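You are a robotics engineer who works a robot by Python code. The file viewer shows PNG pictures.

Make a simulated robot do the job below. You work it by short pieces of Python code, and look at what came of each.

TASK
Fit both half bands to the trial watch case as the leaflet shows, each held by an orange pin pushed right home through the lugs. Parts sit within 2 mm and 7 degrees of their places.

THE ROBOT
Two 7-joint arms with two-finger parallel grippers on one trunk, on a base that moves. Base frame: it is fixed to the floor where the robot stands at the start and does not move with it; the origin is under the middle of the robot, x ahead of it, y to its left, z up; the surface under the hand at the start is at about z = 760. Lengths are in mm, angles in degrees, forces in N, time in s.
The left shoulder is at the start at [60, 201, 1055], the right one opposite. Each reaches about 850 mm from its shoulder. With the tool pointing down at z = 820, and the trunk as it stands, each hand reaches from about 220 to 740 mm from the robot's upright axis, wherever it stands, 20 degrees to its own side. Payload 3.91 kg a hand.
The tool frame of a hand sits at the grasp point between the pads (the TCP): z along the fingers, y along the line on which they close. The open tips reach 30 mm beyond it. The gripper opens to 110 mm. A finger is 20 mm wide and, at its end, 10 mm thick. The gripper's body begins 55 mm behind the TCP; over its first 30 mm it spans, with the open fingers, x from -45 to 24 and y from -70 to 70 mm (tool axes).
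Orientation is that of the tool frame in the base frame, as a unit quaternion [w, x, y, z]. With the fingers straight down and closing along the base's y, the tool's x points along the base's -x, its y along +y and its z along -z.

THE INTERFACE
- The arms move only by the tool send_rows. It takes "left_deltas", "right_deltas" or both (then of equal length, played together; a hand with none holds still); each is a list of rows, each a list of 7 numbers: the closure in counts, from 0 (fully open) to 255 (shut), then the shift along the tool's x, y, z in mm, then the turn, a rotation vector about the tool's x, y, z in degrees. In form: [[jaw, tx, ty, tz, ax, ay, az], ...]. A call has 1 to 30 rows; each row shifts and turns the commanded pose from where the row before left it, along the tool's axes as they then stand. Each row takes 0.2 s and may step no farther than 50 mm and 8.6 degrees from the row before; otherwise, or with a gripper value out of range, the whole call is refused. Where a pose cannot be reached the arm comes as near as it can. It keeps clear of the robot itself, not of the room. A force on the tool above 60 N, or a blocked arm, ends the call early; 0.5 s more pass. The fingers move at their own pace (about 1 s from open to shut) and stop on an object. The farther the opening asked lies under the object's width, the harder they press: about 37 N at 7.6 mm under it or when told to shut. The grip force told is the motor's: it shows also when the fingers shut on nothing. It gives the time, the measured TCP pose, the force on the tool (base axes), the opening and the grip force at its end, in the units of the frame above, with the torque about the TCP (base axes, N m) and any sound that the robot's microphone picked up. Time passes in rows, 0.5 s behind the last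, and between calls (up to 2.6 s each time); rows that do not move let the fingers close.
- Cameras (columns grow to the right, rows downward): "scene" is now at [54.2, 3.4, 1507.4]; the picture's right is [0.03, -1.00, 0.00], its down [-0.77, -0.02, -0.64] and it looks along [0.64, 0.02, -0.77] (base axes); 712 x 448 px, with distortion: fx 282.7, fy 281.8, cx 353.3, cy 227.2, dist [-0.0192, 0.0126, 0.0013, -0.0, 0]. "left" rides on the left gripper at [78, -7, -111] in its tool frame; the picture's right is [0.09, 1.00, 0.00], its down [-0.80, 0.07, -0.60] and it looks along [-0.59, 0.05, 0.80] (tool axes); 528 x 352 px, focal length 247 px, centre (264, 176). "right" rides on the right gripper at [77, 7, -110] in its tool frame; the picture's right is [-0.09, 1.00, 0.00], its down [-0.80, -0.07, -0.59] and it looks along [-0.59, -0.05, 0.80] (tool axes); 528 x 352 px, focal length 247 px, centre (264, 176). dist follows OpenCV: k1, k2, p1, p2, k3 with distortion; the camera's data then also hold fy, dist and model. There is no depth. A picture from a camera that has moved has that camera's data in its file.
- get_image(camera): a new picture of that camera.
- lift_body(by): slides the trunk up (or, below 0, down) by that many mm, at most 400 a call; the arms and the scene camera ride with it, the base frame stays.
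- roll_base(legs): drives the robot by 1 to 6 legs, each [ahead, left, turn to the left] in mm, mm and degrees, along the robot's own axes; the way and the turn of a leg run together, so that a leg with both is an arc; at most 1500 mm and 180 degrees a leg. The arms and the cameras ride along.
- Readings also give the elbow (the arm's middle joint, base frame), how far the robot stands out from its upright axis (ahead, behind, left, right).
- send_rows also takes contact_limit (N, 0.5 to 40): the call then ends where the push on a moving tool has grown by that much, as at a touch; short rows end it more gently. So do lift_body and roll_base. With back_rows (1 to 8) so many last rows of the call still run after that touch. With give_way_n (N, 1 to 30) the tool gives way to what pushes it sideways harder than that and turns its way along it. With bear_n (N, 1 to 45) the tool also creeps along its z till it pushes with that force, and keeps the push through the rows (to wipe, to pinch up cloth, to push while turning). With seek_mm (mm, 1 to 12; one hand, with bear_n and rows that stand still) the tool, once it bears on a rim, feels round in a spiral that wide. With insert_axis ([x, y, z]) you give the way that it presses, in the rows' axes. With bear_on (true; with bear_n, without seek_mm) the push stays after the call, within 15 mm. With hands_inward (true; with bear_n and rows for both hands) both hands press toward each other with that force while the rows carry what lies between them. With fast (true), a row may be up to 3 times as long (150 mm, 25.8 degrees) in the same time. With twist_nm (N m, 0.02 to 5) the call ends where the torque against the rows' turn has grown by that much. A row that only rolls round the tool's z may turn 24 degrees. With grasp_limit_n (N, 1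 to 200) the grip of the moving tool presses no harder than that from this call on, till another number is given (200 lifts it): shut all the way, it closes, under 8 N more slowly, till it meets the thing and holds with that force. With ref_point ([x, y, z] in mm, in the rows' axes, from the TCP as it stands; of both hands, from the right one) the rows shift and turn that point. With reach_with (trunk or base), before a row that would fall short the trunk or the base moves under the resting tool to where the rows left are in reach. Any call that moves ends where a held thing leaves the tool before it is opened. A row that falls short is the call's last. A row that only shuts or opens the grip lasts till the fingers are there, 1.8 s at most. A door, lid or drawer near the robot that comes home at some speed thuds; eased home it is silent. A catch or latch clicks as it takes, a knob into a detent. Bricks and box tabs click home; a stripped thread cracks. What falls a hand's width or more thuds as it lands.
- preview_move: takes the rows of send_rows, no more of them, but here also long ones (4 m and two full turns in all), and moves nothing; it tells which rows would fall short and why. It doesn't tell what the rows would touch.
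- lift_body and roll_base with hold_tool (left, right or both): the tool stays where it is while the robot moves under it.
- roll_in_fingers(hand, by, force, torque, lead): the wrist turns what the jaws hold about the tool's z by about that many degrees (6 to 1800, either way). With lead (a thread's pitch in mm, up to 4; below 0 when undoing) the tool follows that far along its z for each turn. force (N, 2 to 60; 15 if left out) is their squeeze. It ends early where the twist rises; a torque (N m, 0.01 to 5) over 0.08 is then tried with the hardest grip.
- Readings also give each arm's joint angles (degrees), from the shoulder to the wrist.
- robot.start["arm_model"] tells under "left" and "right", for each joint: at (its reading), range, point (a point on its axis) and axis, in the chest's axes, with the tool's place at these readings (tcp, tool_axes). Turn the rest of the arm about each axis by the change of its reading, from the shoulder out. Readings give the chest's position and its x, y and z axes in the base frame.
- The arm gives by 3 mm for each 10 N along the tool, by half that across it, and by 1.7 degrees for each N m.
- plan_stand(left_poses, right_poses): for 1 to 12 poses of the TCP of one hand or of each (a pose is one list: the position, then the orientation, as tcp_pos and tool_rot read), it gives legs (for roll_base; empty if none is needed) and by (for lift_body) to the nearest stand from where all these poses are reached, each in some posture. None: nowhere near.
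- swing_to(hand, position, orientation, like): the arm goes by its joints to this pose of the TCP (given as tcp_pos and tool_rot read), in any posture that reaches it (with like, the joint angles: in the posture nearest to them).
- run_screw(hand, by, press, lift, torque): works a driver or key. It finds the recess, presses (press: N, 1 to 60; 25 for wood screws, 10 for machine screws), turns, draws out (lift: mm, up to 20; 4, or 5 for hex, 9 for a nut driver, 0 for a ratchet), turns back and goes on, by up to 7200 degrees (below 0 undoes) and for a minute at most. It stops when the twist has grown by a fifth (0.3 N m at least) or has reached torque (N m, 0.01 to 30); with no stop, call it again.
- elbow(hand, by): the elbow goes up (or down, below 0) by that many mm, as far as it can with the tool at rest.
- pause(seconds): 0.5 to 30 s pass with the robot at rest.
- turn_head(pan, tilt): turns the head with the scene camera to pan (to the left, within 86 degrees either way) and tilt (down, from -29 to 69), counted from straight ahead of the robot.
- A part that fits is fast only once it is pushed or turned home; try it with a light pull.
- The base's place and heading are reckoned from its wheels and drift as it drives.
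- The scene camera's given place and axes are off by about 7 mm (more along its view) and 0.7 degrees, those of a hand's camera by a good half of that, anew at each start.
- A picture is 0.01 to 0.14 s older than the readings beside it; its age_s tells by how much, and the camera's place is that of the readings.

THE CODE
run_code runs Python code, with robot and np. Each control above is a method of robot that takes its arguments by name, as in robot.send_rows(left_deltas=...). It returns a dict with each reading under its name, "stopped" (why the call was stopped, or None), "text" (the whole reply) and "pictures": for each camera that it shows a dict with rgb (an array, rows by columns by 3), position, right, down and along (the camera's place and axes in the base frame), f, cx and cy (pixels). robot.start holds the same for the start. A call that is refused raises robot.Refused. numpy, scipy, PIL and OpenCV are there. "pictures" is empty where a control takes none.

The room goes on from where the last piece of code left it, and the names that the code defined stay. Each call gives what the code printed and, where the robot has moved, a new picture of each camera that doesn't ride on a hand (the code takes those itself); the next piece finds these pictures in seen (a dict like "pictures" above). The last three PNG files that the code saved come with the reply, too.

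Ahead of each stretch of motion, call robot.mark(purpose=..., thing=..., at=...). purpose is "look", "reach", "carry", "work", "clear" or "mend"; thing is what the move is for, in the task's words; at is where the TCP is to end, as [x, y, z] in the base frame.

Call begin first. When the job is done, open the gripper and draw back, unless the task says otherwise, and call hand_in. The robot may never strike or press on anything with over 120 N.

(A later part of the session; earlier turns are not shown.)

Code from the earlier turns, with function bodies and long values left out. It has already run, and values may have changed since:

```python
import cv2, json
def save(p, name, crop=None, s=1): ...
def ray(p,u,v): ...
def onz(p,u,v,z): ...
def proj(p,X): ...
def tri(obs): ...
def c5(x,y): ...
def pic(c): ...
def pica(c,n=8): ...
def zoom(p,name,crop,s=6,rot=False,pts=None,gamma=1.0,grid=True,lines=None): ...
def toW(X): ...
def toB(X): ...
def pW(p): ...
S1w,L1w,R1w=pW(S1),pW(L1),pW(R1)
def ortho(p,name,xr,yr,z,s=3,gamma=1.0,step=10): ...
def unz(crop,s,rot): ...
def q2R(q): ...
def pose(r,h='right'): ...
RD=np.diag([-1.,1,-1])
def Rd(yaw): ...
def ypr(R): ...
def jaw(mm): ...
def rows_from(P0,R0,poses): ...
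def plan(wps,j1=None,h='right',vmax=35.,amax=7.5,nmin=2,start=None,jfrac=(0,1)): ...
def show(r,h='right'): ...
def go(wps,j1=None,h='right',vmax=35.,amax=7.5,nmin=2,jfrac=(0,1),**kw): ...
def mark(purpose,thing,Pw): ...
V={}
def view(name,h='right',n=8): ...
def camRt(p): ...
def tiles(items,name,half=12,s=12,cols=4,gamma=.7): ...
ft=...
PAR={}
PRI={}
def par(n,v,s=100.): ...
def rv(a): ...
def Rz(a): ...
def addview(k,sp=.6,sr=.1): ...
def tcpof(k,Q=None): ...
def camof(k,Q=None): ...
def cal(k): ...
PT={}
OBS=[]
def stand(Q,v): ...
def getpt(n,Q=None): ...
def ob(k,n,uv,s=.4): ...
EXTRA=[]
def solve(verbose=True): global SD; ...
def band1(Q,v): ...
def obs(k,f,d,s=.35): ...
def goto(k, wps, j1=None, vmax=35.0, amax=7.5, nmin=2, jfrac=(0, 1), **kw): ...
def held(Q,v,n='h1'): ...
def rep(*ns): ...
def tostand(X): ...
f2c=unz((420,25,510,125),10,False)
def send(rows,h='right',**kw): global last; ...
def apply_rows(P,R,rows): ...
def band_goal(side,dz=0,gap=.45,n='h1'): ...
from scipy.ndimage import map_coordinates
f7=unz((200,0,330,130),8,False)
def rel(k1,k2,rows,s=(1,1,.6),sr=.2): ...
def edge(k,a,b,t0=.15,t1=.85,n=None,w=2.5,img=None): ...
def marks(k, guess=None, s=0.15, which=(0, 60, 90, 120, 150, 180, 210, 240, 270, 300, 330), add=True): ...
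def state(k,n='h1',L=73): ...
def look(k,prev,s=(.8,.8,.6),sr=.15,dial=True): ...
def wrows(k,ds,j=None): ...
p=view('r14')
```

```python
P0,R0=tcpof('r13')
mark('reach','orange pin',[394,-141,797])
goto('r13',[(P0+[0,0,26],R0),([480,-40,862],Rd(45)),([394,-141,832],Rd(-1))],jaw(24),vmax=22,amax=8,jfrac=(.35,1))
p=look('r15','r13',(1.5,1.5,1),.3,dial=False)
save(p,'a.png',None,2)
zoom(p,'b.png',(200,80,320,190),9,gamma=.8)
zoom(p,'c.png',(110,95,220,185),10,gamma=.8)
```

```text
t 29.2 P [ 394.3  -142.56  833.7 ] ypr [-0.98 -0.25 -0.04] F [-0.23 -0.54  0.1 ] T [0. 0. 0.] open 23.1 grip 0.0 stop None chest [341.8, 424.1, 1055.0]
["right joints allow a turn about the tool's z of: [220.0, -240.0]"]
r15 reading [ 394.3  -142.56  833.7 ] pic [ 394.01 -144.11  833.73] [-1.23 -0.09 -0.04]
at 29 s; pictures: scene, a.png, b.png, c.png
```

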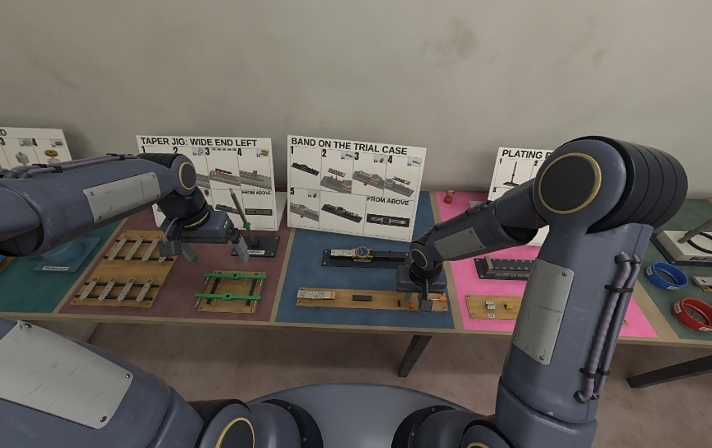

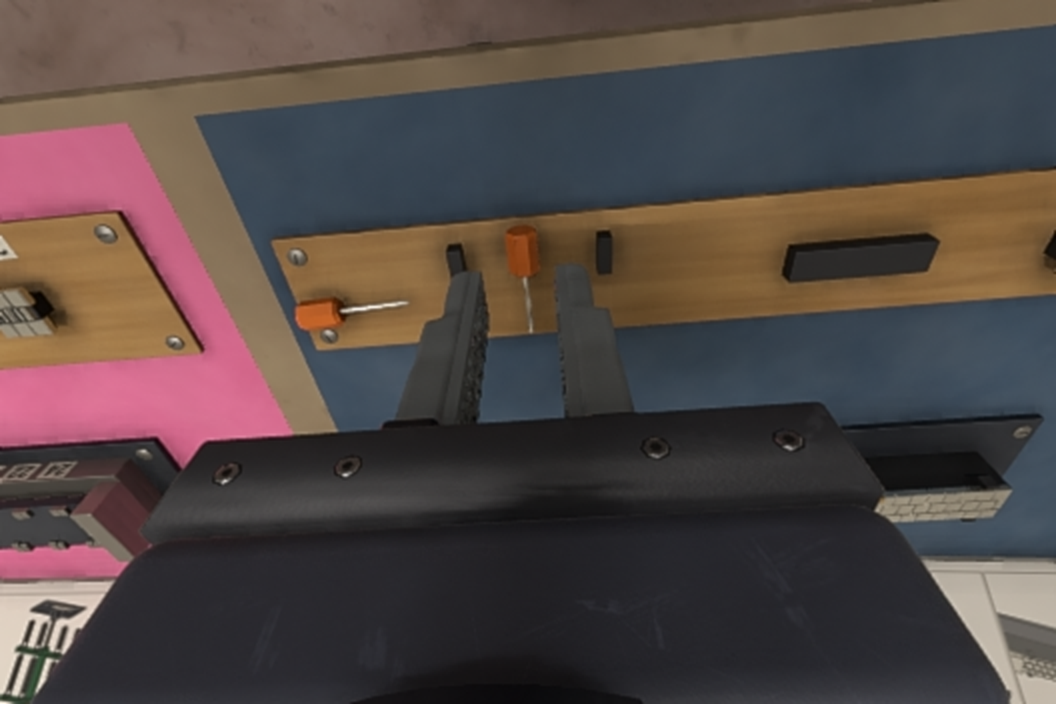

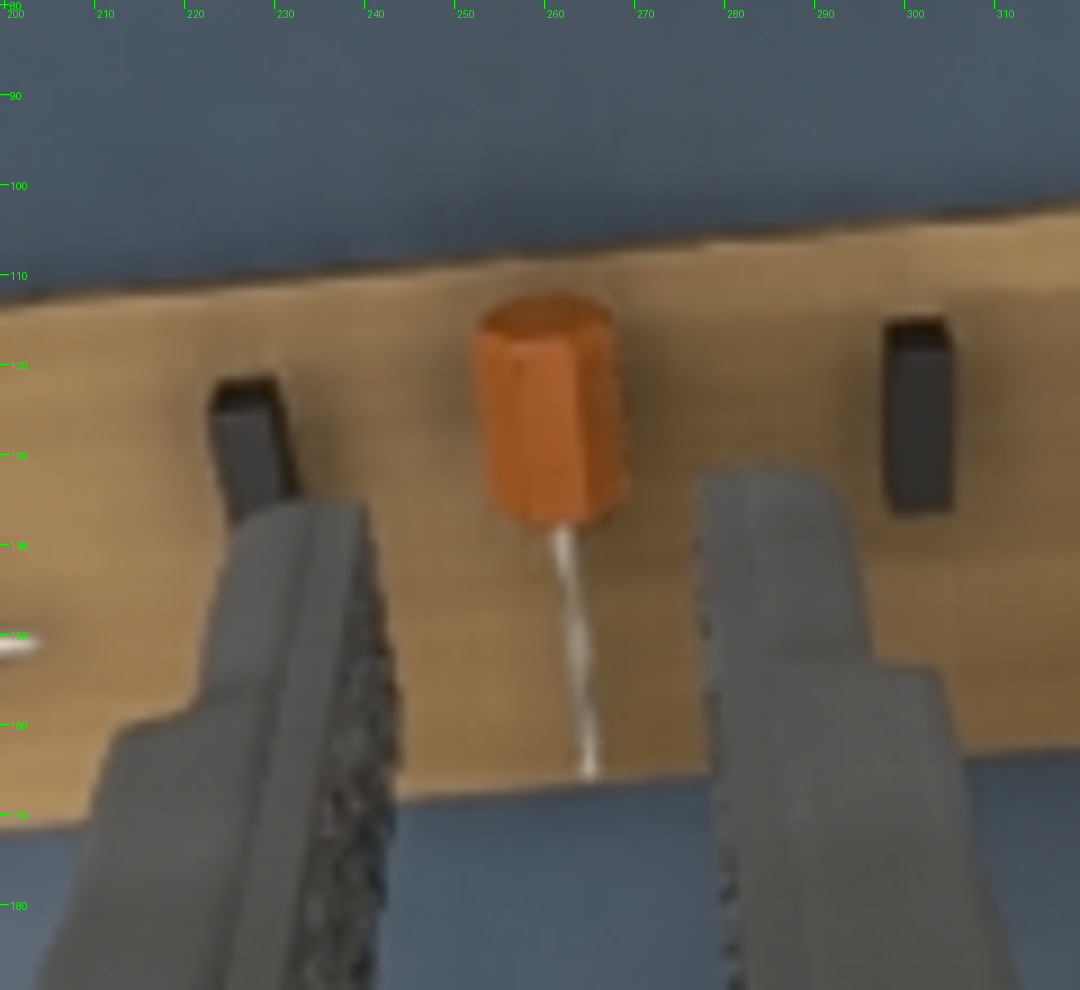

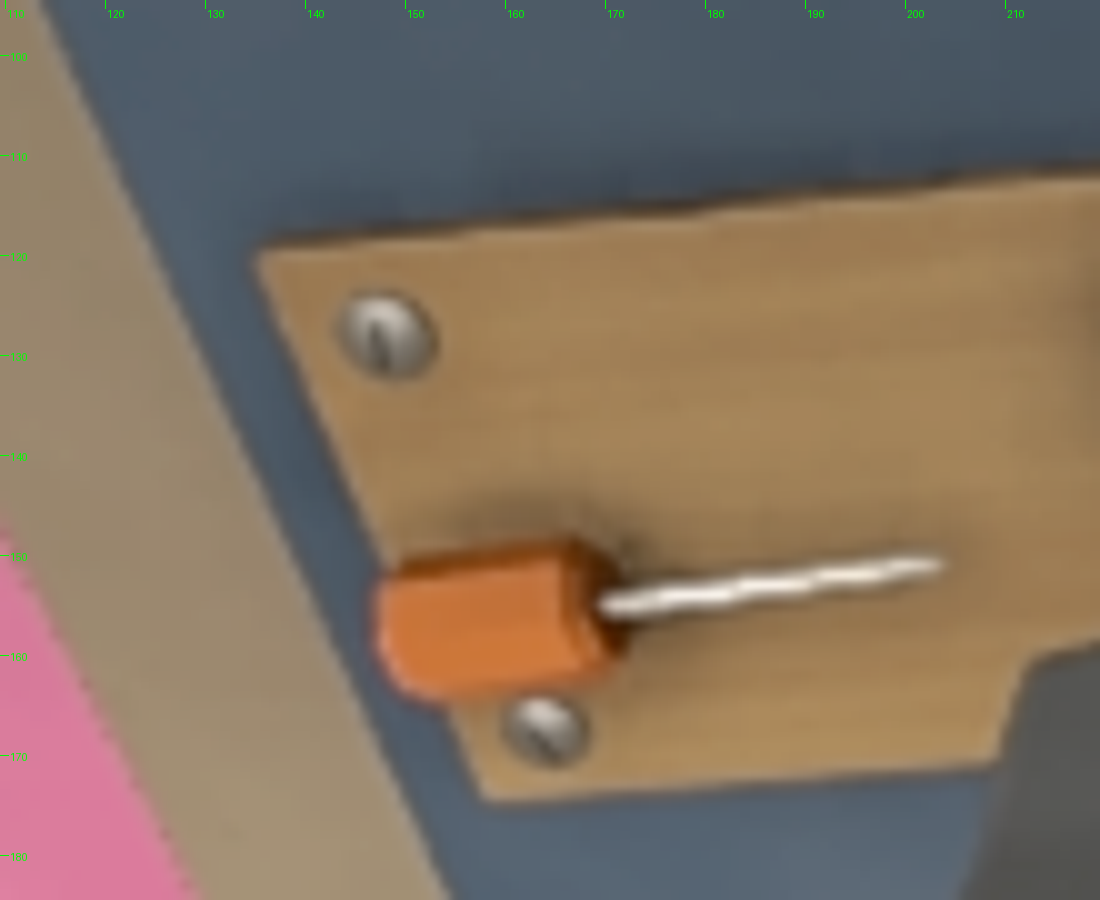

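```python
zoom(V['r15'],'a.png',(380,100,485,155),11,gamma=.6)
zoom(V['r7'],'b.png',(410,0,500,85),10,gamma=.6)
ft2=tiles([('r15',97,58,'matFR'),('r15',511,216,'sscrFL'),('r15',64,62,'pinkFL'),('r1',110,56,'pinkFL'),('r15',53,117,'pscr'),('r1',101,85,'pscr'),('r15',87,171,'pscr2'),('r1',117,120,'pscr2'),('r2',130,195,'pinkFL'),('r1',161,117,'tscrBR'),('r2',236,170,'tip1'),('r1',217,114,'tip1')],'c.png')
```

```text
at 29 s; pictures: a.png, b.png, c.png
```

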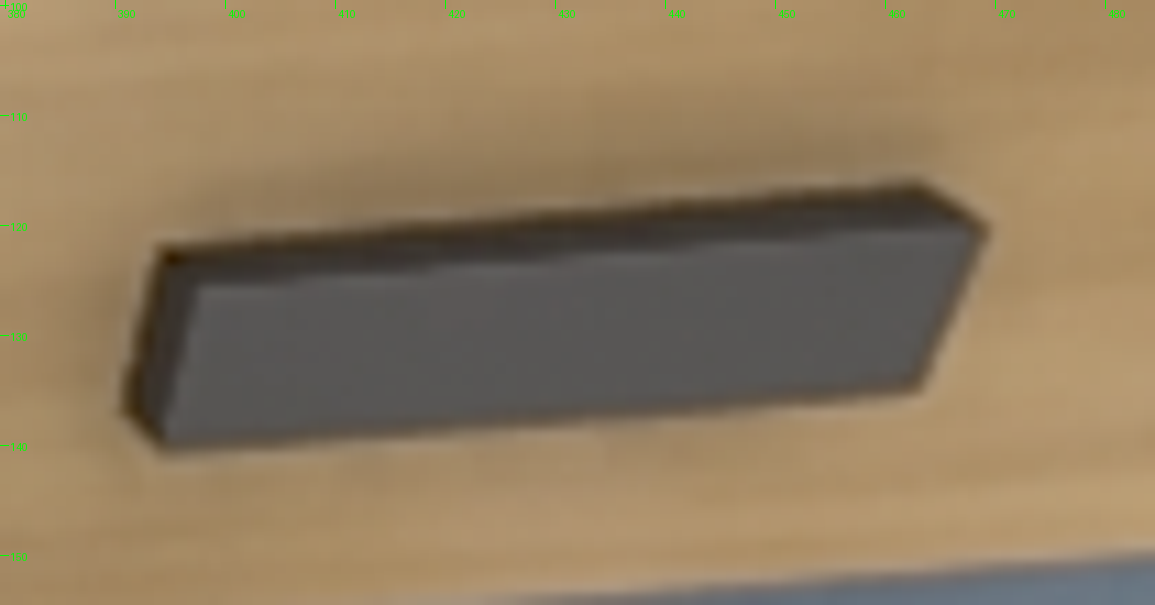

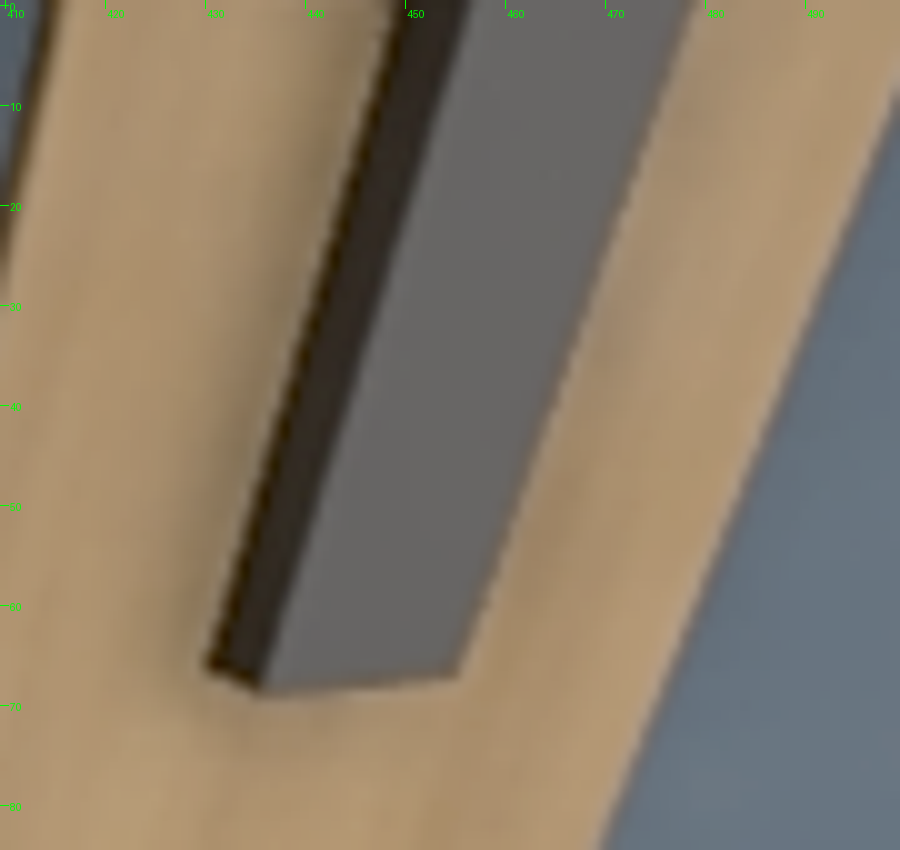

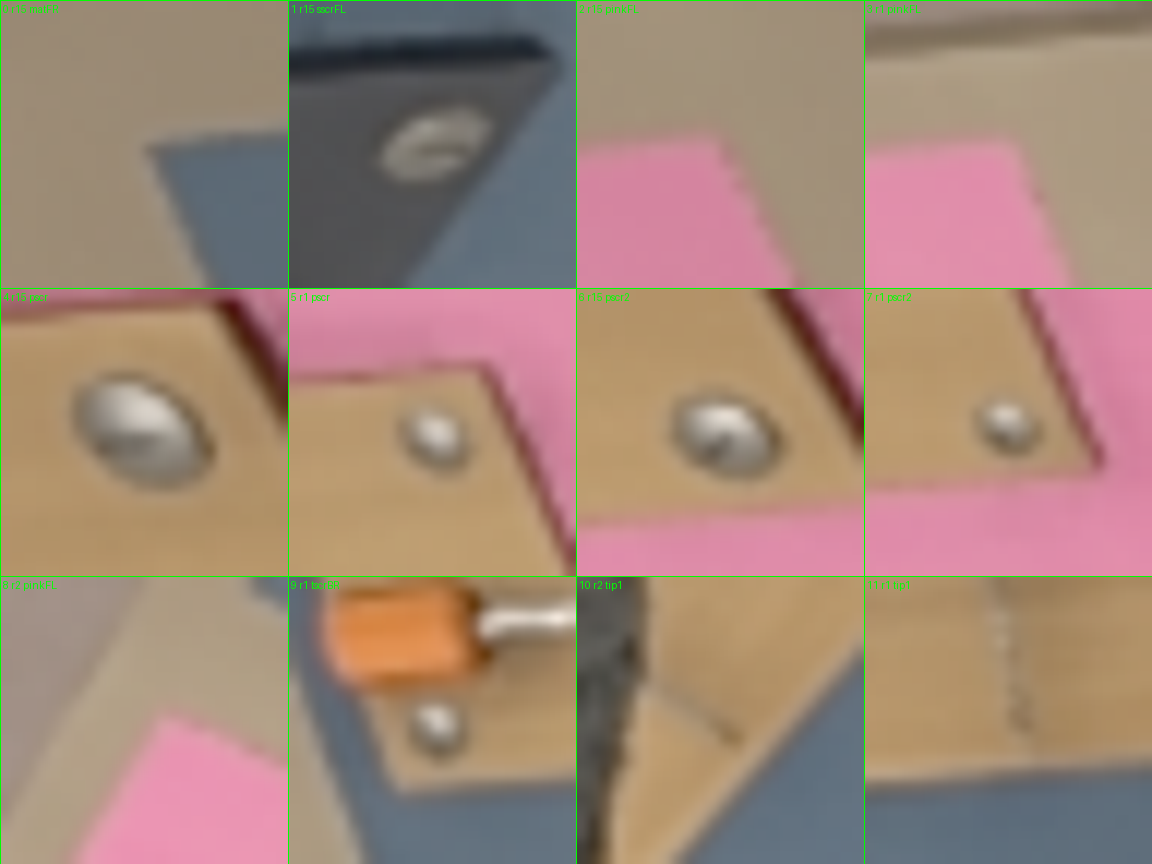

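```python
import time
LOBS=[]
def lob(k,a,b,uv,s=.25): LOBS.append((k,a,b,np.array(uv,float),s))
def solve(verbose=False):
    t0=time.time()
    for n in set(o[1] for o in OBS):
        if n not in PT and 'X_'+n not in PAR:
            oo=[(cal(o[0]),*o[2]) for o in OBS if o[1]==n]
            par('X_'+n,tri(oo)[0] if len(oo)>1 else onz(*oo[0],765),200)
    names=list(PAR);idx=np.cumsum([0]+[len(PAR[n]) for n in names])
    x0=np.concatenate([PAR[n] for n in names]);m=np.concatenate([PRI[n][0] for n in names]);sg=np.concatenate([PRI[n][1] for n in names])
    ALL=[(o[0],o[1]) for o in OBS]+[(o[0],o[1]) for o in LOBS]+[(o[0],o[2]) for o in LOBS];no,nl=len(OBS),len(LOBS)
    ks=sorted(set(o[0] for o in ALL));ns=sorted(set(o[1] for o in ALL))
    ki=np.array([ks.index(o[0]) for o in ALL]);ni=np.array([ns.index(o[1]) for o in ALL]);UV=np.array([o[2] for o in OBS]);SG=np.array([o[3] for o in OBS])
    LU=np.array([o[3] for o in LOBS]).reshape(-1,2)-[263.5,175.5];LS=np.array([o[4] for o in LOBS])
    def un(x): return {n:x[idx[i]:idx[i+1]] for i,n in enumerate(names)}
    def rp(Q):
        cs=[camof(k,Q) for k in ks];c=np.array([a[0] for a in cs])[ki];C=np.array([a[1] for a in cs])[ki]
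        X=np.array([getpt(n,Q) for n in ns])[ni];Y=np.einsum('ni,nij->nj',X-c,C);f=Q['f'][0]
        N=np.cross(Y[no:no+nl],Y[no+nl:])
        return Y[:no,:2]/Y[:no,2:]*f+[263.5,175.5]-UV,((N[:,:2]*LU).sum(1)+N[:,2]*f)/np.linalg.norm(N[:,:2],axis=1)
    def res(x):
        Q=un(x);a,b=rp(Q);e=np.concatenate([(a/SG[:,None]).ravel(),b/LS]);e=e*np.sqrt(2/(np.sqrt(1+e*e/4)+1))
        return np.concatenate([e,(x-m)/sg]+[np.atleast_1d(f(Q)) for f in EXTRA])
    x=x0.copy()
    for it in range(12):
        r0=res(x);J=np.stack([(res(x+1e-4*e)-r0)/1e-4 for e in np.eye(len(x))],1)
        Hh=J.T@J;dx=-np.linalg.solve(Hh,J.T@r0);a=1.
        while (res(x+a*dx)**2).sum()>(r0**2).sum() and a>.01: a/=2
        x=x+a*dx
        if np.abs(a*dx).max()<.01: break
    PAR.update(un(x));global SD
    SD=un(np.sqrt(np.diag(np.linalg.inv(Hh))))
    e,el=rp(PAR);print('rms px %.3f lines %.3f cost %.1f  %.1fs'%(np.sqrt((e**2).mean()),np.sqrt((el**2).mean()) if nl else 0,(res(x)**2).sum()/2,time.time()-t0))
    for o,ee in zip(OBS,e):
        if np.linalg.norm(ee)>max(1.,2.5*o[3]): print('  bad',o[0],o[1],ee)
    for o,ee in zip(LOBS,el):
        if abs(ee)>max(.7,2.5*o[4]): print('  badline',o[0],o[1],o[2],o[3],round(ee,2))
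par('tray',[411,-41,761,-.95],10);par('trayd',[28,205],5)
def tray(Q,v): return Q['tray'][:3]+Rz(Q['tray'][3])@np.array(v,float)
PAR.pop('X_trayFR');PRI.pop('X_trayFR')
for t_,sx in (('F',-1),('B',1)):
    for s_,sy in (('L',1),('R',-1)):
        PT['tray'+t_+s_]=lambda Q,sx=sx,sy=sy: tray(Q,[sx*Q['trayd'][0],sy*Q['trayd'][1],0])
def box(n,c,h,hz):
    par(n,list(c)+list(h)+[hz],8)
    for t_,sx in (('F',-1),('B',1)):
        for s_,sy in (('L',1),('R',-1)):
            for z_,sz in (('t',1),('b',0)):
                PT[n+t_+s_+z_]=lambda Q,sx=sx,sy=sy,sz=sz: tray(Q,[Q[n][0]+sx*Q[n][2],Q[n][1]+sy*Q[n][3],sz*Q[n][4]])
box('rest',[2,33],[7.5,28],7);box('blkA',[-10,-70],[8,3],7);box('blkB',[-10,-130],[8,3],7)
g1=unz((380,100,485,155),11,False);g2=unz((410,0,500,85),10,False);g3=unz((200,80,320,190),9,False);g4=unz((110,95,220,185),10,False);g5=unz((140,70,250,130),12,True)
obs('r15',g1,dict(restFRb=(156,245),restFLb=(922,180),restFLt=(993,224),restBLt=(921,392),restBRt=(160,455),restFRt=(197,286),restBRb=(120,414)),.3)
obs('r7',g2,dict(restBLb=(201,671),restBLt=(259,697),restFLt=(460,680)),.3)
obs('r15',g3,dict(blkAFRb=(884,318),blkAFLb=(947,314),blkAFLt=(954,348),blkABLt=(954,513),blkABRt=(887,517),blkBFRb=(216,379),blkBFLb=(278,375),blkBFRt=(206,413)),.35)
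obs('r15',g4,dict(trayFR=(253,251),trayBR=(485,803),tscrFR=(388,335),tscrBR=(546,731)),.3)
for n,xys in dict(matFR=[(146,147)],sscrFL=[(435,144)],pinkFL=[(717,135),(1016,141),(165,711)],pscr=[(144,431),(435,437)],pscr2=[(727,436),(1009,427)],tscrBR=[(439,727)],trayBR=[(398,795)]).items():
    for xy in xys:
        k,uv=ft2(*xy);ob(k,n,uv,.3)
ob('r2','sscrFL',f2c(364,273),.3)
for n,xys in dict(blkABLt=[(814,1012)],blkABLb=[(813,961),(1083,1020)],blkAFLb=[(641,975),(956,942)]).items():
    for xy in xys:
        k,uv=ft(*xy);ob(k,n,uv,.4)
par('pind',[30,17,6],[3,3,1])
def pinpt(Q,n,v): return Q[n][:3]+Rz(Q[n][3])@rv([0,Q[n][4],0])@np.array(v,float)
def addpin(n,v):
    par(n,v,[10,10,10,10,.15])
    PT[n+'root']=lambda Q: pinpt(Q,n,[0,0,0]);PT[n+'tip']=lambda Q: pinpt(Q,n,[Q['pind'][0],0,0]);PT[n+'back']=lambda Q: pinpt(Q,n,[-Q['pind'][1],0,0]);PT[n+'mid']=lambda Q: pinpt(Q,n,[-Q['pind'][1]/2,0,0])
    for i in range(8):
        a=np.radians(22.5+45*i)
        for e_,m_ in (('f',0),('b',1)):
            PT['%s%s%d'%(n,e_,i)]=lambda Q,a=a,m_=m_: pinpt(Q,n,[-m_*Q['pind'][1],Q['pind'][2]*1.0824*np.cos(a),Q['pind'][2]*1.0824*np.sin(a)])
addpin('pA',[402,-142,774,-1,0]);addpin('pB',[413,-222,774,89,0])
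def blob(k,uv,half=18):
    u0,v0=int(uv[0])-half,int(uv[1])-half;I=V[k]['rgb'][v0:v0+2*half,u0:u0+2*half].astype(np.float32)
    I=cv2.resize(I,None,fx=8,fy=8,interpolation=cv2.INTER_CUBIC);m=(I[...,1]/np.maximum(I[...,0],1)<.6)&(I[...,0]>45)
    n,lab,st,cen=cv2.connectedComponentsWithStats(m.astype(np.uint8));i=1+st[1:,4].argmax();return (cen[i]+.5)/8-.5+[u0,v0]
for k,n,uv in [('r15','pAmid',(261,125)),('r15','pBmid',(159,156)),('r1','pAmid',(213,91)),('r1','pBmid',(158,109))]:
    c=blob(k,uv);print(k,n,c);ob(k,n,c,.3)
ob('r15','pAtip',g3(590,781),.5);ob('r15','pBtip',g4(945,564),.4);ob('r15','pBroot',g4(603,606),.5);ob('r15','pAback',g3(546,316),.4)
ob('r1','pAtip',ft2(1022,733)[1],.7);ob('r2','pAtip',ft2(741,745)[1],.7)
for xy in [(563,545),(578,655),(587,755)]: lob('r15','pAroot','pAtip',g3(*xy),.2)
for xy in [(625,604),(700,595),(775,585),(850,575)]: lob('r15','pBroot','pBtip',g4(*xy),.2)
lob('r2','pAroot','pAtip',ft2(690,709)[1]);lob('r1','pAroot','pAtip',ft2(1006,640)[1]);lob('r1','pBroot','pBtip',g5(915,264))
EXTRA.append(lambda Q: [(Q['pA'][2]-Q['pB'][2])/.05,(Q['pA'][2]-Q['tray'][2]-Q['blkA'][4]-Q['pind'][2])/.3,(Q['blkA'][4]-Q['blkB'][4])/.05,(Q['tray'][3]-Q['st'][3])/.2])
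OBS[:]=[(k,n,uv,(.9 if n.startswith('b1') and k in('r1','r2') else s)) for k,n,uv,s in OBS]
solve();rep('tray','trayd','rest','blkA','pA','pB','pind','st','mt')
def gmask(op):
    m=np.zeros((352,528),np.uint8);p=cal('tool')
    cv2.fillPoly(m,[np.array([[60,216],[440,196],[455,250],[510,352],[10,352],[60,260]],np.int32)],1)
    for sy in (-1,1):
        X=[[x,sy*(op/2+t),z] for x in(-12,12) for t in (0,16) for z in (-55,31)]
        cv2.fillConvexPoly(m,cv2.convexHull(proj(p,X).astype(np.int32)),1)
    if op<23: cv2.fillConvexPoly(m,np.array([[230,88],[278,88],[285,215],[240,215]],np.int32),1)
    return cv2.dilate(m,np.ones((9,9),np.uint8))
def autoline(k,a,b,ranges,s=.2,w=2.,gmin=12,seg=14):
    p=cal(k);A,B=getpt(a),getpt(b);M=gmask(V[k]['open']);I=V[k]['rgb'].astype(float);out=[]
    for t0,t1 in ranges:
        X=A+np.linspace(t0,t1,400)[:,None]*(B-A);X=X[(X-p['position'])@p['along']>30]
        if len(X)<2: continue
        U=proj(p,X);ok=(U[:,0]>4)&(U[:,0]<523)&(U[:,1]>4)&(U[:,1]<347);U=U[ok]
        if len(U)<2: continue
        L=np.linalg.norm(U[-1]-U[0]);t=(U[-1]-U[0])/L;nn=np.array([-t[1],t[0]]);ss=np.arange(-w,w+.01,.1)
        for s0 in np.arange(0,L-seg+.01,seg*2):
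            C=U[0]+np.arange(s0,s0+seg)[:,None]*t
            if M[C[:,1].round().astype(int),C[:,0].round().astype(int)].any(): continue
            G=C[:,None,:]+ss[None,:,None]*nn
            prof=map_coordinates(I[...,0],[G[...,1],G[...,0]],order=1,mode='nearest').mean(0)
            g=np.convolve(np.abs(np.gradient(prof)),np.hanning(11)/np.hanning(11).sum(),'same');i=g.argmax()
            if g[i]*10<gmin: continue
            ww=np.clip(g-.35*g[i],0,None)*(np.abs(ss-ss[i])<1.3);d=(ww*ss).sum()/ww.sum();out.append(round(d,2));lob(k,a,b,C.mean(0)+nn*d,s)
    print(k,a,b,np.array(out))
for k in ('r1','r2','r3','r4','r6','r7','r8','r12','r15'):
    autoline(k,'trayFL','trayFR',[(.03,.97)],.3);autoline(k,'trayBL','trayBR',[(.03,.72),(.78,.93)],.3)
solve();rep('tray','trayd','rest','blkA','pA','pB','pind','st','mt','mr','lug','hy','lugb','b1','b1d','bth','h1','dial','fing')
P,R=tcpof('r15');print(P,ypr(R));state('r12')
print('case r',[np.linalg.norm(tostand(onz(cal('r8'),*f7(*xy),PAR['st'][2]+7))[:2]) for xy in [(712,420),(88,380)]])
print('head w',[onz(cal('r15'),*g3(*xy),PAR['pA'][2]) for xy in [(484,410),(623,405)]])
```

```text
r15 pAmid [260.9  125.12]
r15 pBmid [159.79 156.51]
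r1 pAmid [213.09  91.2 ]
r1 pBmid [158.67 109.49]
rms px 0.210 lines 0.295 cost 140.7  1.6s
  badline r2 pAroot pAtip [233.   168.58] -0.8
tray [412.74 -40.39 761.78  -0.91] +- [0.69 3.26 1.24 0.2 ]
trayd [ 27.99 204.59] +- [0.2  3.23]
rest [-0.03 32.49  6.84 27.29  7.49] +- [0.62 3.24 0.08 0.12 0.24]
blkA [-11.72 -70.06   8.02   2.81   6.52] +- [0.42 3.22 0.13 0.13 0.39]
pA [ 402.48 -142.65  770.     -1.17    0.03] +- [0.78 0.59 1.38 0.37 0.15]
pB [ 412.8  -223.18  770.     92.16    0.  ] +- [0.85 0.89 1.38 0.49 0.15]
pind [30.26 17.73  2.06] +- [0.45 0.59 0.68]
st [548.47  -7.76 790.4   -0.9 ] +- [0.44 0.43 1.24 0.16]
mt [ 6.93  2.81 -6.04] +- [0.52 0.35 1.09]
r1 trayFL trayFR [ 0.22  0.1   0.17  0.24  0.37  0.16 -0.03  0.17 -0.01]
r1 trayBL trayBR [0.2  0.17 0.2  0.1  0.12 0.16 0.11]
r2 trayFL trayFR [0.42 0.41 0.41 0.27 0.23 0.26]
r2 trayBL trayBR [0.41 0.39 0.3  0.28 0.26 0.21 0.2  0.14]
r3 trayFL trayFR [-0.75 -0.75 -0.65 -0.67 -0.6 ]
r3 trayBL trayBR [-0.03 -0.28 -0.3  -0.14  0.04 -0.06 -0.  ]
r4 trayFL trayFR [-1.04 -0.86 -0.79 -0.68 -0.71]
r4 trayBL trayBR [-0.52 -0.5  -0.32 -0.42]
r6 trayFL trayFR [-1.02 -0.95 -0.82 -0.8  -0.62]
r6 trayBL trayBR [-0.22 -0.13 -0.07 -0.37]
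r7 trayFL trayFR [-0.34 -0.43 -0.49 -0.52 -0.55 -0.6 ]
r7 trayBL trayBR [-0.2  -0.14 -0.1  -0.16 -0.16 -0.09]
r8 trayFL trayFR [-0.02 -0.13 -0.2  -0.28 -0.39 -0.49 -0.59]
r8 trayBL trayBR [ 0.16  0.12  0.08 -0.02 -0.02 -0.05]
r12 trayFL trayFR [-0.45 -0.53 -0.63 -0.71 -0.75 -0.81]
r12 trayBL trayBR [-0.25 -0.25 -0.29 -0.25 -0.2  -0.18 -0.1 ]
r15 trayFL trayFR [ 0.29  0.21  0.22  0.23  0.17  0.17  0.18  0.25  0.11  0.18  0.02  0.15 -0.12]
r15 trayBL trayBR [0.49 0.44 0.42 0.4  0.35 0.29 0.27]
rms px 0.214 lines 0.118 cost 150.2  0.7s
  bad r1 m120 [ 0.83 -0.57]
  badline r2 pAroot pAtip [233.   168.58] -0.85
tray [412.63 -40.52 761.2   -0.91] +- [0.43 3.26 1.21 0.16]
trayd [ 27.94 204.64] +- [0.08 3.23]
rest [ 0.01 32.54  6.79 27.29  7.83] +- [0.1  3.24 0.08 0.12 0.18]
blkA [-11.67 -70.05   7.98   2.81   6.72] +- [0.16 3.22 0.13 0.13 0.36]
pA [ 402.53 -142.78  769.39   -1.2     0.03] +- [0.77 0.58 1.35 0.37 0.15]
pB [ 412.79 -223.39  769.39   92.12    0.  ] +- [0.84 0.86 1.35 0.49 0.15]
pind [30.28 17.76  1.85] +- [0.45 0.59 0.67]
st [548.61  -7.78 789.95  -0.89] +- [0.43 0.43 1.2  0.16]
mt [ 6.89  2.74 -6.08] +- [0.49 0.3  1.08]
mr [0.03 0.11 0.16] +- [0.06 0.07 0.15]
lug [11.04 14.79 31.43  4.37] +- [0.06 0.08 0.11 0.15]
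hy [26.58] +- [0.12]
lugb [-3.53] +- [0.21]
b1 [413.81  29.53 774.63  -0.98] +- [0.41 0.45 1.34 0.19]
b1d [22.45 73.06 -1.09 21.48] +- [0.16 0.49 0.72 0.22]
bth [6.45] +- [0.33]
h1 [36.11 -0.36 22.57] +- [0.47 0.18 1.3 ]
dial [13.98  8.59] +- [0.05 0.14]
fing [10.7   0.25 30.26] +- [0.65 0.27 0.67]
[ 394.54 -142.81  833.33] [-1.13 -0.13 -0.07]
r12 [549.62  51.19 815.2 ] [89.24  0.5   0.33] end [ 0.34 23.    2.48] tail [ 0.04 96.    2.65]
case r [np.float64(20.927095301046666), np.float64(20.661364214878798)]
head w [array([ 392.85, -148.57,  769.39]), array([ 393.7 , -136.42,  769.39])]
at 29 s; pictures: none, as the robot has not moved
```

```python
EXTRA[-1]=lambda Q: [(Q['pA'][2]-Q['pB'][2])/.05,(Q['pind'][2]-6)/.1,(Q['blkA'][4]-Q['blkB'][4])/.05,(Q['tray'][3]-Q['st'][3])/.2]
solve();rep('tray','pA','pB','pind','blkA','blkB')
def pinlines(p,n,f=getpt):
    L=[[f('%s%s%d'%(n,e,i%8)) for i in range(9)] for e in 'fb']+[[f('%sf%d'%(n,i)),f('%sb%d'%(n,i))] for i in (0,1,2,3)]+[[f(n+'root'),f(n+'tip')]]
    return [proj(p,l) for l in L]
p=cal('r15')
zoom(p,'a.png',(235,105,290,172),16,gamma=.7,lines=pinlines(p,'pA'))
zoom(p,'b.png',(140,135,210,180),16,gamma=.7,lines=pinlines(p,'pB'))
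zoom(p,'c.png',(140,135,210,180),16,gamma=.6)
print(getpt('blkAFRt'),getpt('blkBFLt'))
```

```text
rms px 0.213 lines 0.086 cost 134.2  0.7s
tray [412.62 -40.51 761.34  -0.93] +- [0.43 3.26 1.21 0.16]
pA [ 403.57 -143.07  767.04   -1.27    0.01] +- [0.77 0.58 1.35 0.37 0.15]
pB [ 414.03 -224.62  767.04   92.      0.  ] +- [0.84 0.87 1.36 0.49 0.15]
pind [30.62 17.82  6.  ] +- [0.45 0.59 0.1 ]
blkA [-11.77 -70.16   7.94   2.83   7.17] +- [0.16 3.22 0.12 0.14 0.36]
blkB [ -10.77 -130.15    8.77    2.82    7.17] +- [5.66 3.22 5.66 0.18 0.37]
[ 391.73 -113.18  768.51] [ 391.02 -167.51  768.51]
at 29 s; pictures: a.png, b.png, c.png
```

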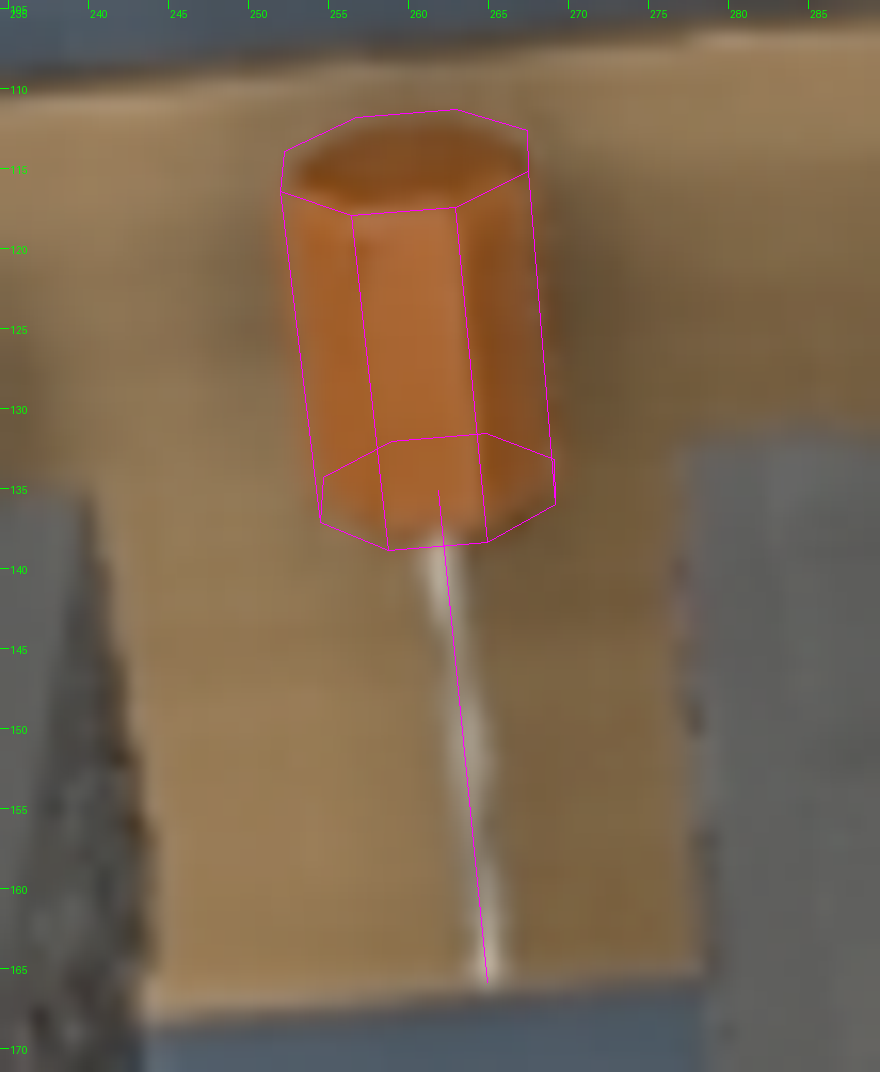

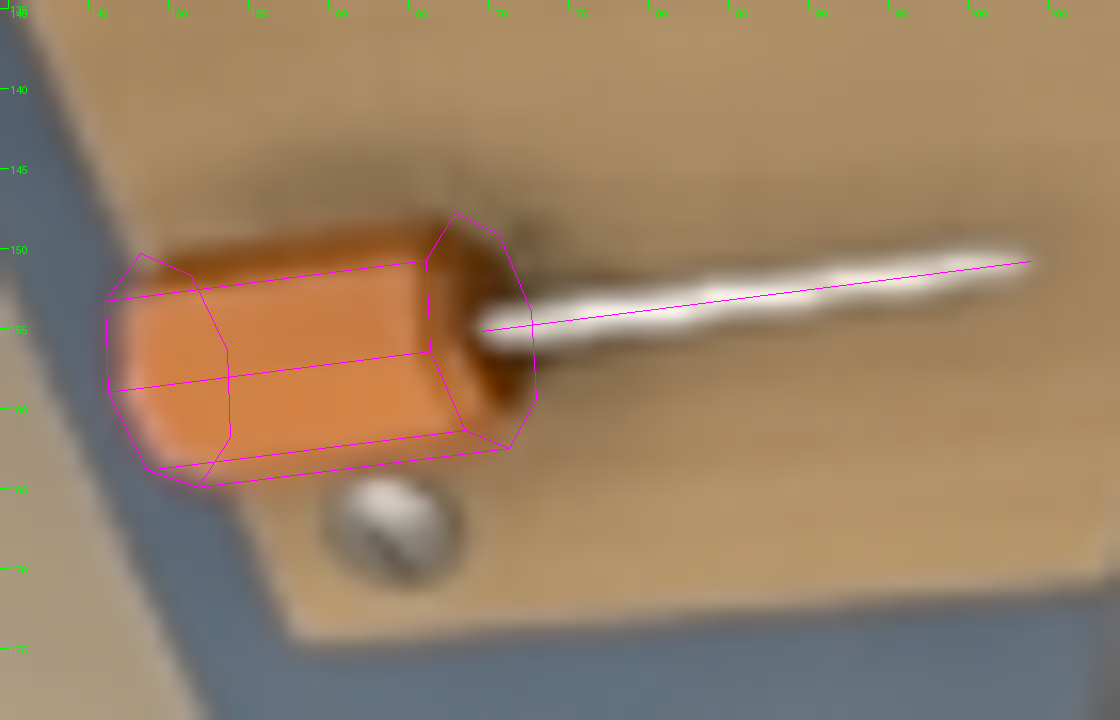

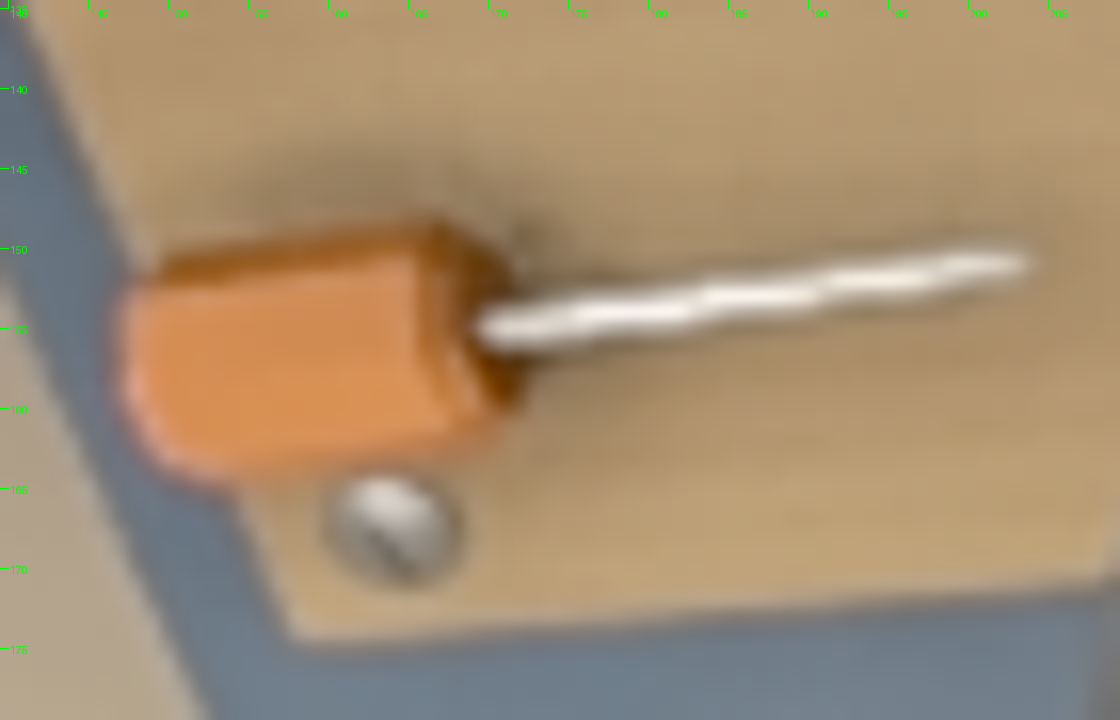

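```python
TILT=10.
def Rp(yaw): return Rz(yaw)@rv([0,-TILT,0])@RD
def pin_grasp(n):
    X=pinpt(PAR,n,[-19.9,0,0]);X[2]=PAR['tray'][2]+1.0+31.3
    return X,Rp(PAR[n][3])
Pg,Rg=pin_grasp('pA');print(Pg)
mark('reach','orange pin',Pg)
rows=plan([(Pg+[0,0,18],Rg),(Pg+[0,0,3],Rg)],None,'right',10,4,2,tcpof('r15'))
print(robot.preview_move(right_deltas=rows)['text'])
send(rows)
p=look('r16','r15',dial=False)
p=cal('r16')
zoom(p,'a.png',(225,125,305,205),13,gamma=.7)
def lm(k,names,name,**kw):
    p=cal(k);U=proj(p,[getpt(n) for n in names]);it=[(k,u,v,n) for n,(u,v) in zip(names,U) if 3<u<524 and 3<v<348]
    f=tiles(it,name,**kw);return f
fl16=lm('r16',['matFR','pinkFL','trayFR','trayBR','tscrFR','tscrBR','pscr','pscr2','restFRb','restBRt','restFLb','restBLt','blkAFRb','blkABLt','pBtip','pBroot'],'b.png')
save(p,'c.png',None,2)
```

```text
[ 383.68 -142.63  793.64]
every row is in reach
t 30.7 P [ 382.48 -142.62  795.5 ] ypr [ -1.13 -10.02  -0.1 ] F [ 0.24 -0.32  0.3 ] T [ 0.01  0.01 -0.03] open 23.1 grip 0.1 stop None chest [341.9, 424.3, 1055.0]
["right joints allow a turn about the tool's z of: [240.0, -260.0]"]
r16 reading [ 382.48 -142.62  795.5 ] pic [ 381.42 -142.85  795.57] [ -1.22 -10.04  -0.25]
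at 31 s; pictures: scene, a.png, b.png, c.png
```

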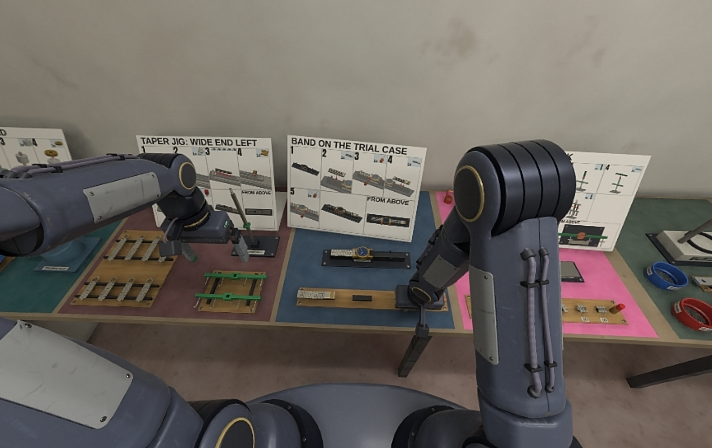

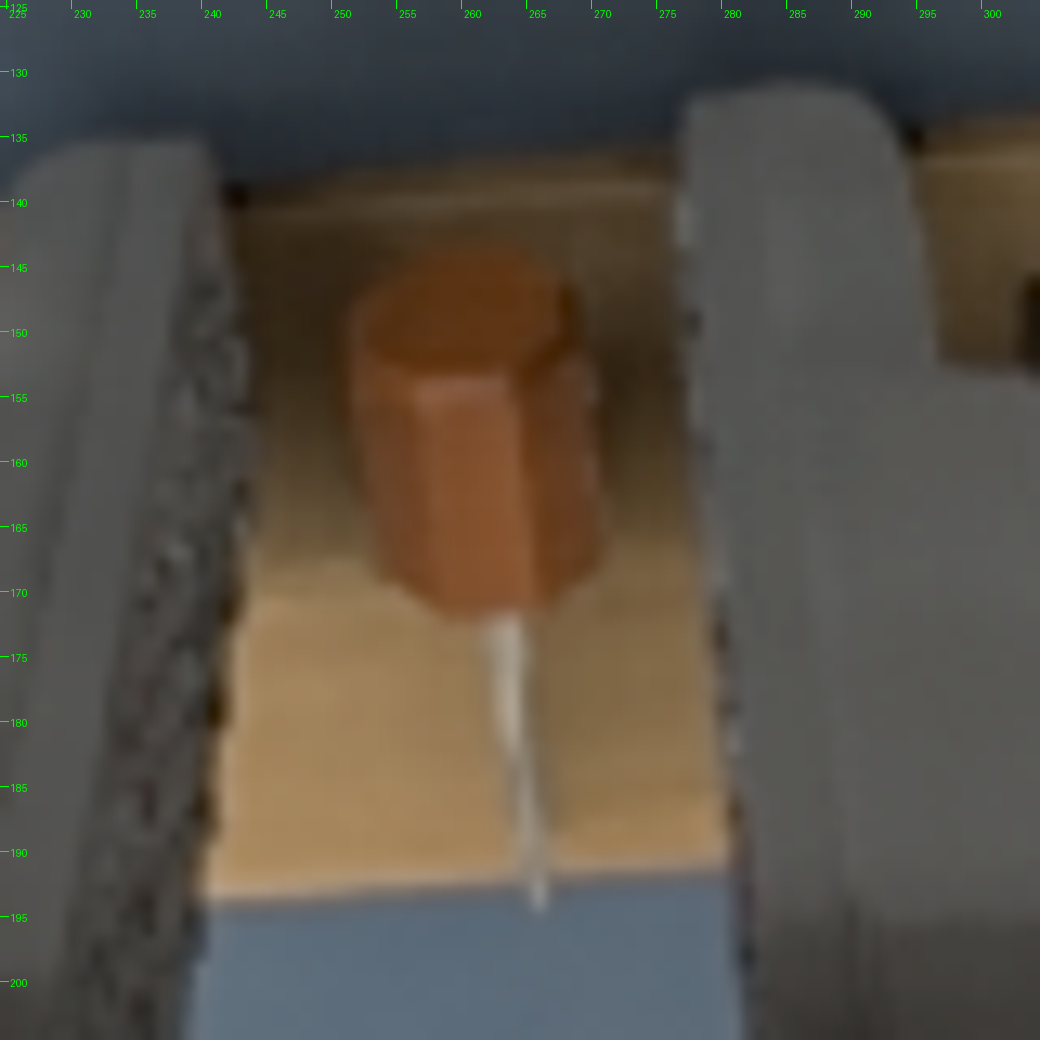

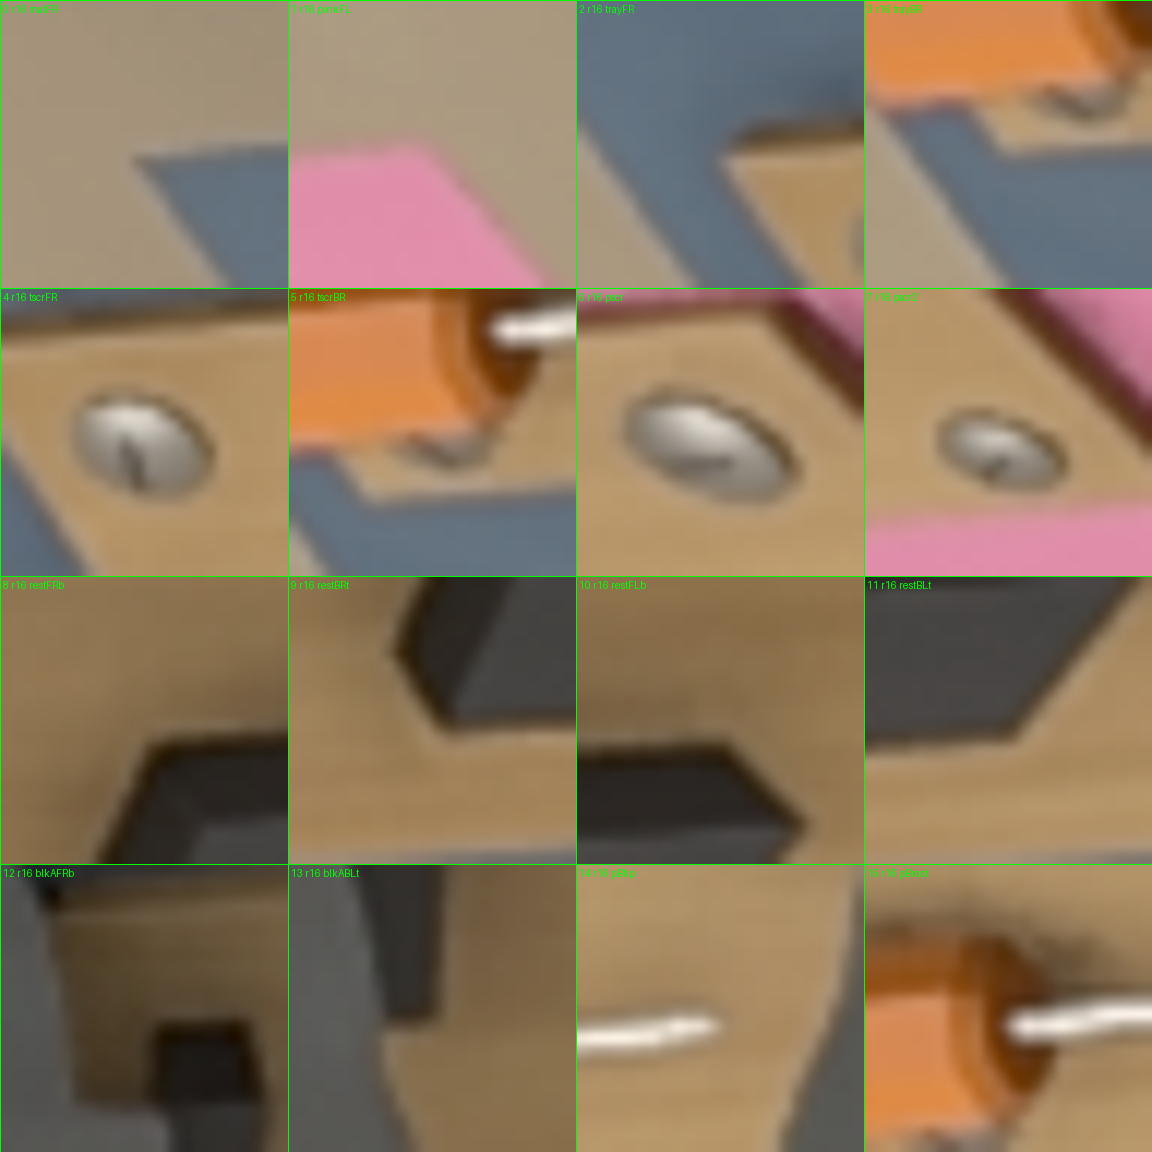

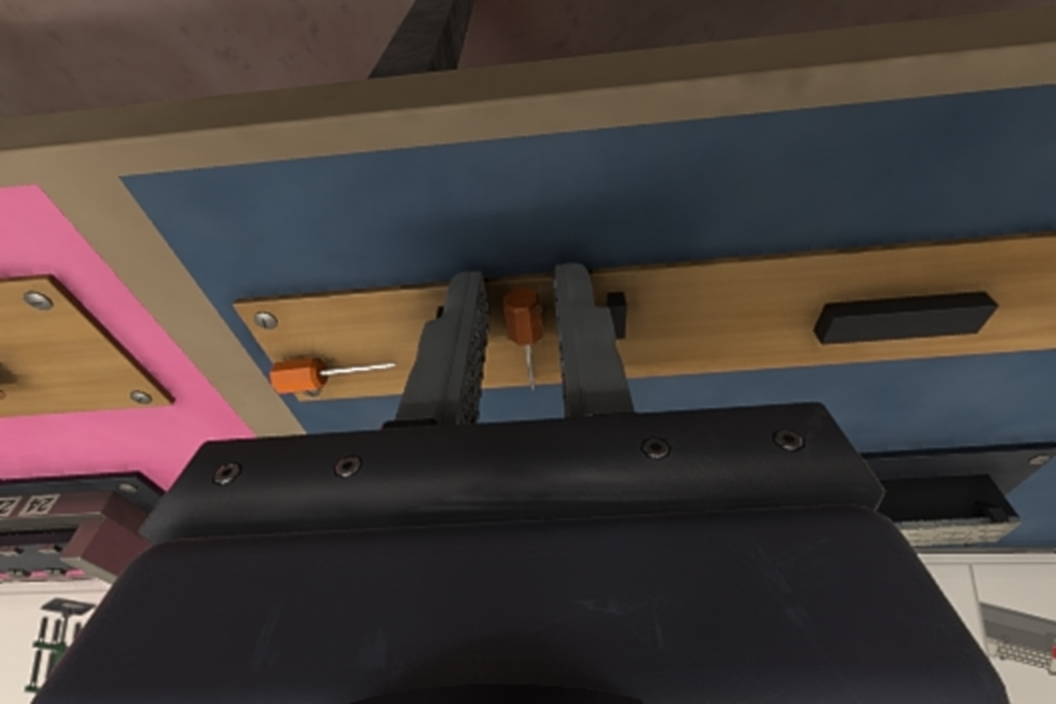

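```python
def tob(f,d,s=.3):
    for n,xy in d.items():
        k,uv=f(*xy);ob(k,n,uv,s)
tob(fl16,dict(matFR=(129,158),pinkFL=(424,144),trayFR=(718,155),trayBR=(1003,158),tscrFR=(143,444),pscr=(712,446),pscr2=(1002,451),restFRb=(148,741),restBRt=(446,737),restBRb=(390,652),restFLb=(727,740),restFLt=(811,824),restBLt=(1016,741),blkAFRb=(155,1023),blkAFLb=(250,1019),blkABLt=(438,1024),pBtip=(721,1025)))
tob(fl16,dict(pBroot=(1014,1027)),.5)
h16=unz((225,125,305,205),13,False)
ob('r16','pAtip',h16(540,913),.35);ob('r16','pAback',h16(463,310),.4)
for xy in [(509,640),(520,730),(535,870)]: lob('r16','pAroot','pAtip',h16(*xy),.25)
for xy in [(1040,1025),(1120,1015),(610,1037)]: lob('r16','pBroot','pBtip',fl16(*xy)[1],.2)
solve()
autoline('r16','trayFL','trayFR',[(.03,.97)],.3,w=1.3);autoline('r16','trayBL','trayBR',[(.03,.72),(.78,.93)],.3)
solve();rep('tray','pA','pB','pind','mt','fing')
P,R=tcpof('r16');print(P,ypr(R),'rear corner',P+R@[10,0,30],'front',P+R@[-10,0,30]);print(pin_grasp('pA')[0])
for n in ('pAback','pAroot','pAtip'): print(n,R.T@(getpt(n)-P))
```

```text
rms px 0.212 lines 0.092 cost 150.5  0.9s
  bad r1 pAtip [0.4  1.73]
r16 trayFL trayFR [0.35 0.33 0.38 0.3  0.41 0.32 0.26 0.33 0.28 0.22]
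r16 trayBL trayBR [0.35 0.36 0.32 0.32 0.29 0.29 0.33]
rms px 0.214 lines 0.092 cost 152.9  0.7s
  bad r1 pAtip [0.38 1.73]
tray [412.63 -40.2  762.36  -0.98] +- [0.41 3.25 1.13 0.15]
pA [ 403.58 -142.67  768.59   -1.24   -0.02] +- [0.67 0.51 1.16 0.29 0.15]
pB [ 413.63 -223.75  768.59   92.08   -0.  ] +- [0.75 0.73 1.16 0.41 0.15]
pind [30.35 18.13  6.  ] +- [0.33 0.45 0.1 ]
mt [ 6.79  2.8  -6.75] +- [0.48 0.29 1.04]
fing [10.44  0.37 30.1 ] +- [0.64 0.27 0.67]
[ 382.13 -142.44  795.02] [-1.15 -9.99 -0.22] rear corner [ 377.49 -142.36  763.74] front [ 397.18 -142.75  767.21]
[ 383.68 -142.23  794.66]
pAback [ 1.33  0.24 26.61]
pAroot [-16.53   0.21  29.75]
pAtip [-46.42   0.15  35.  ]
at 31 s; pictures: none, as the robot has not moved
```

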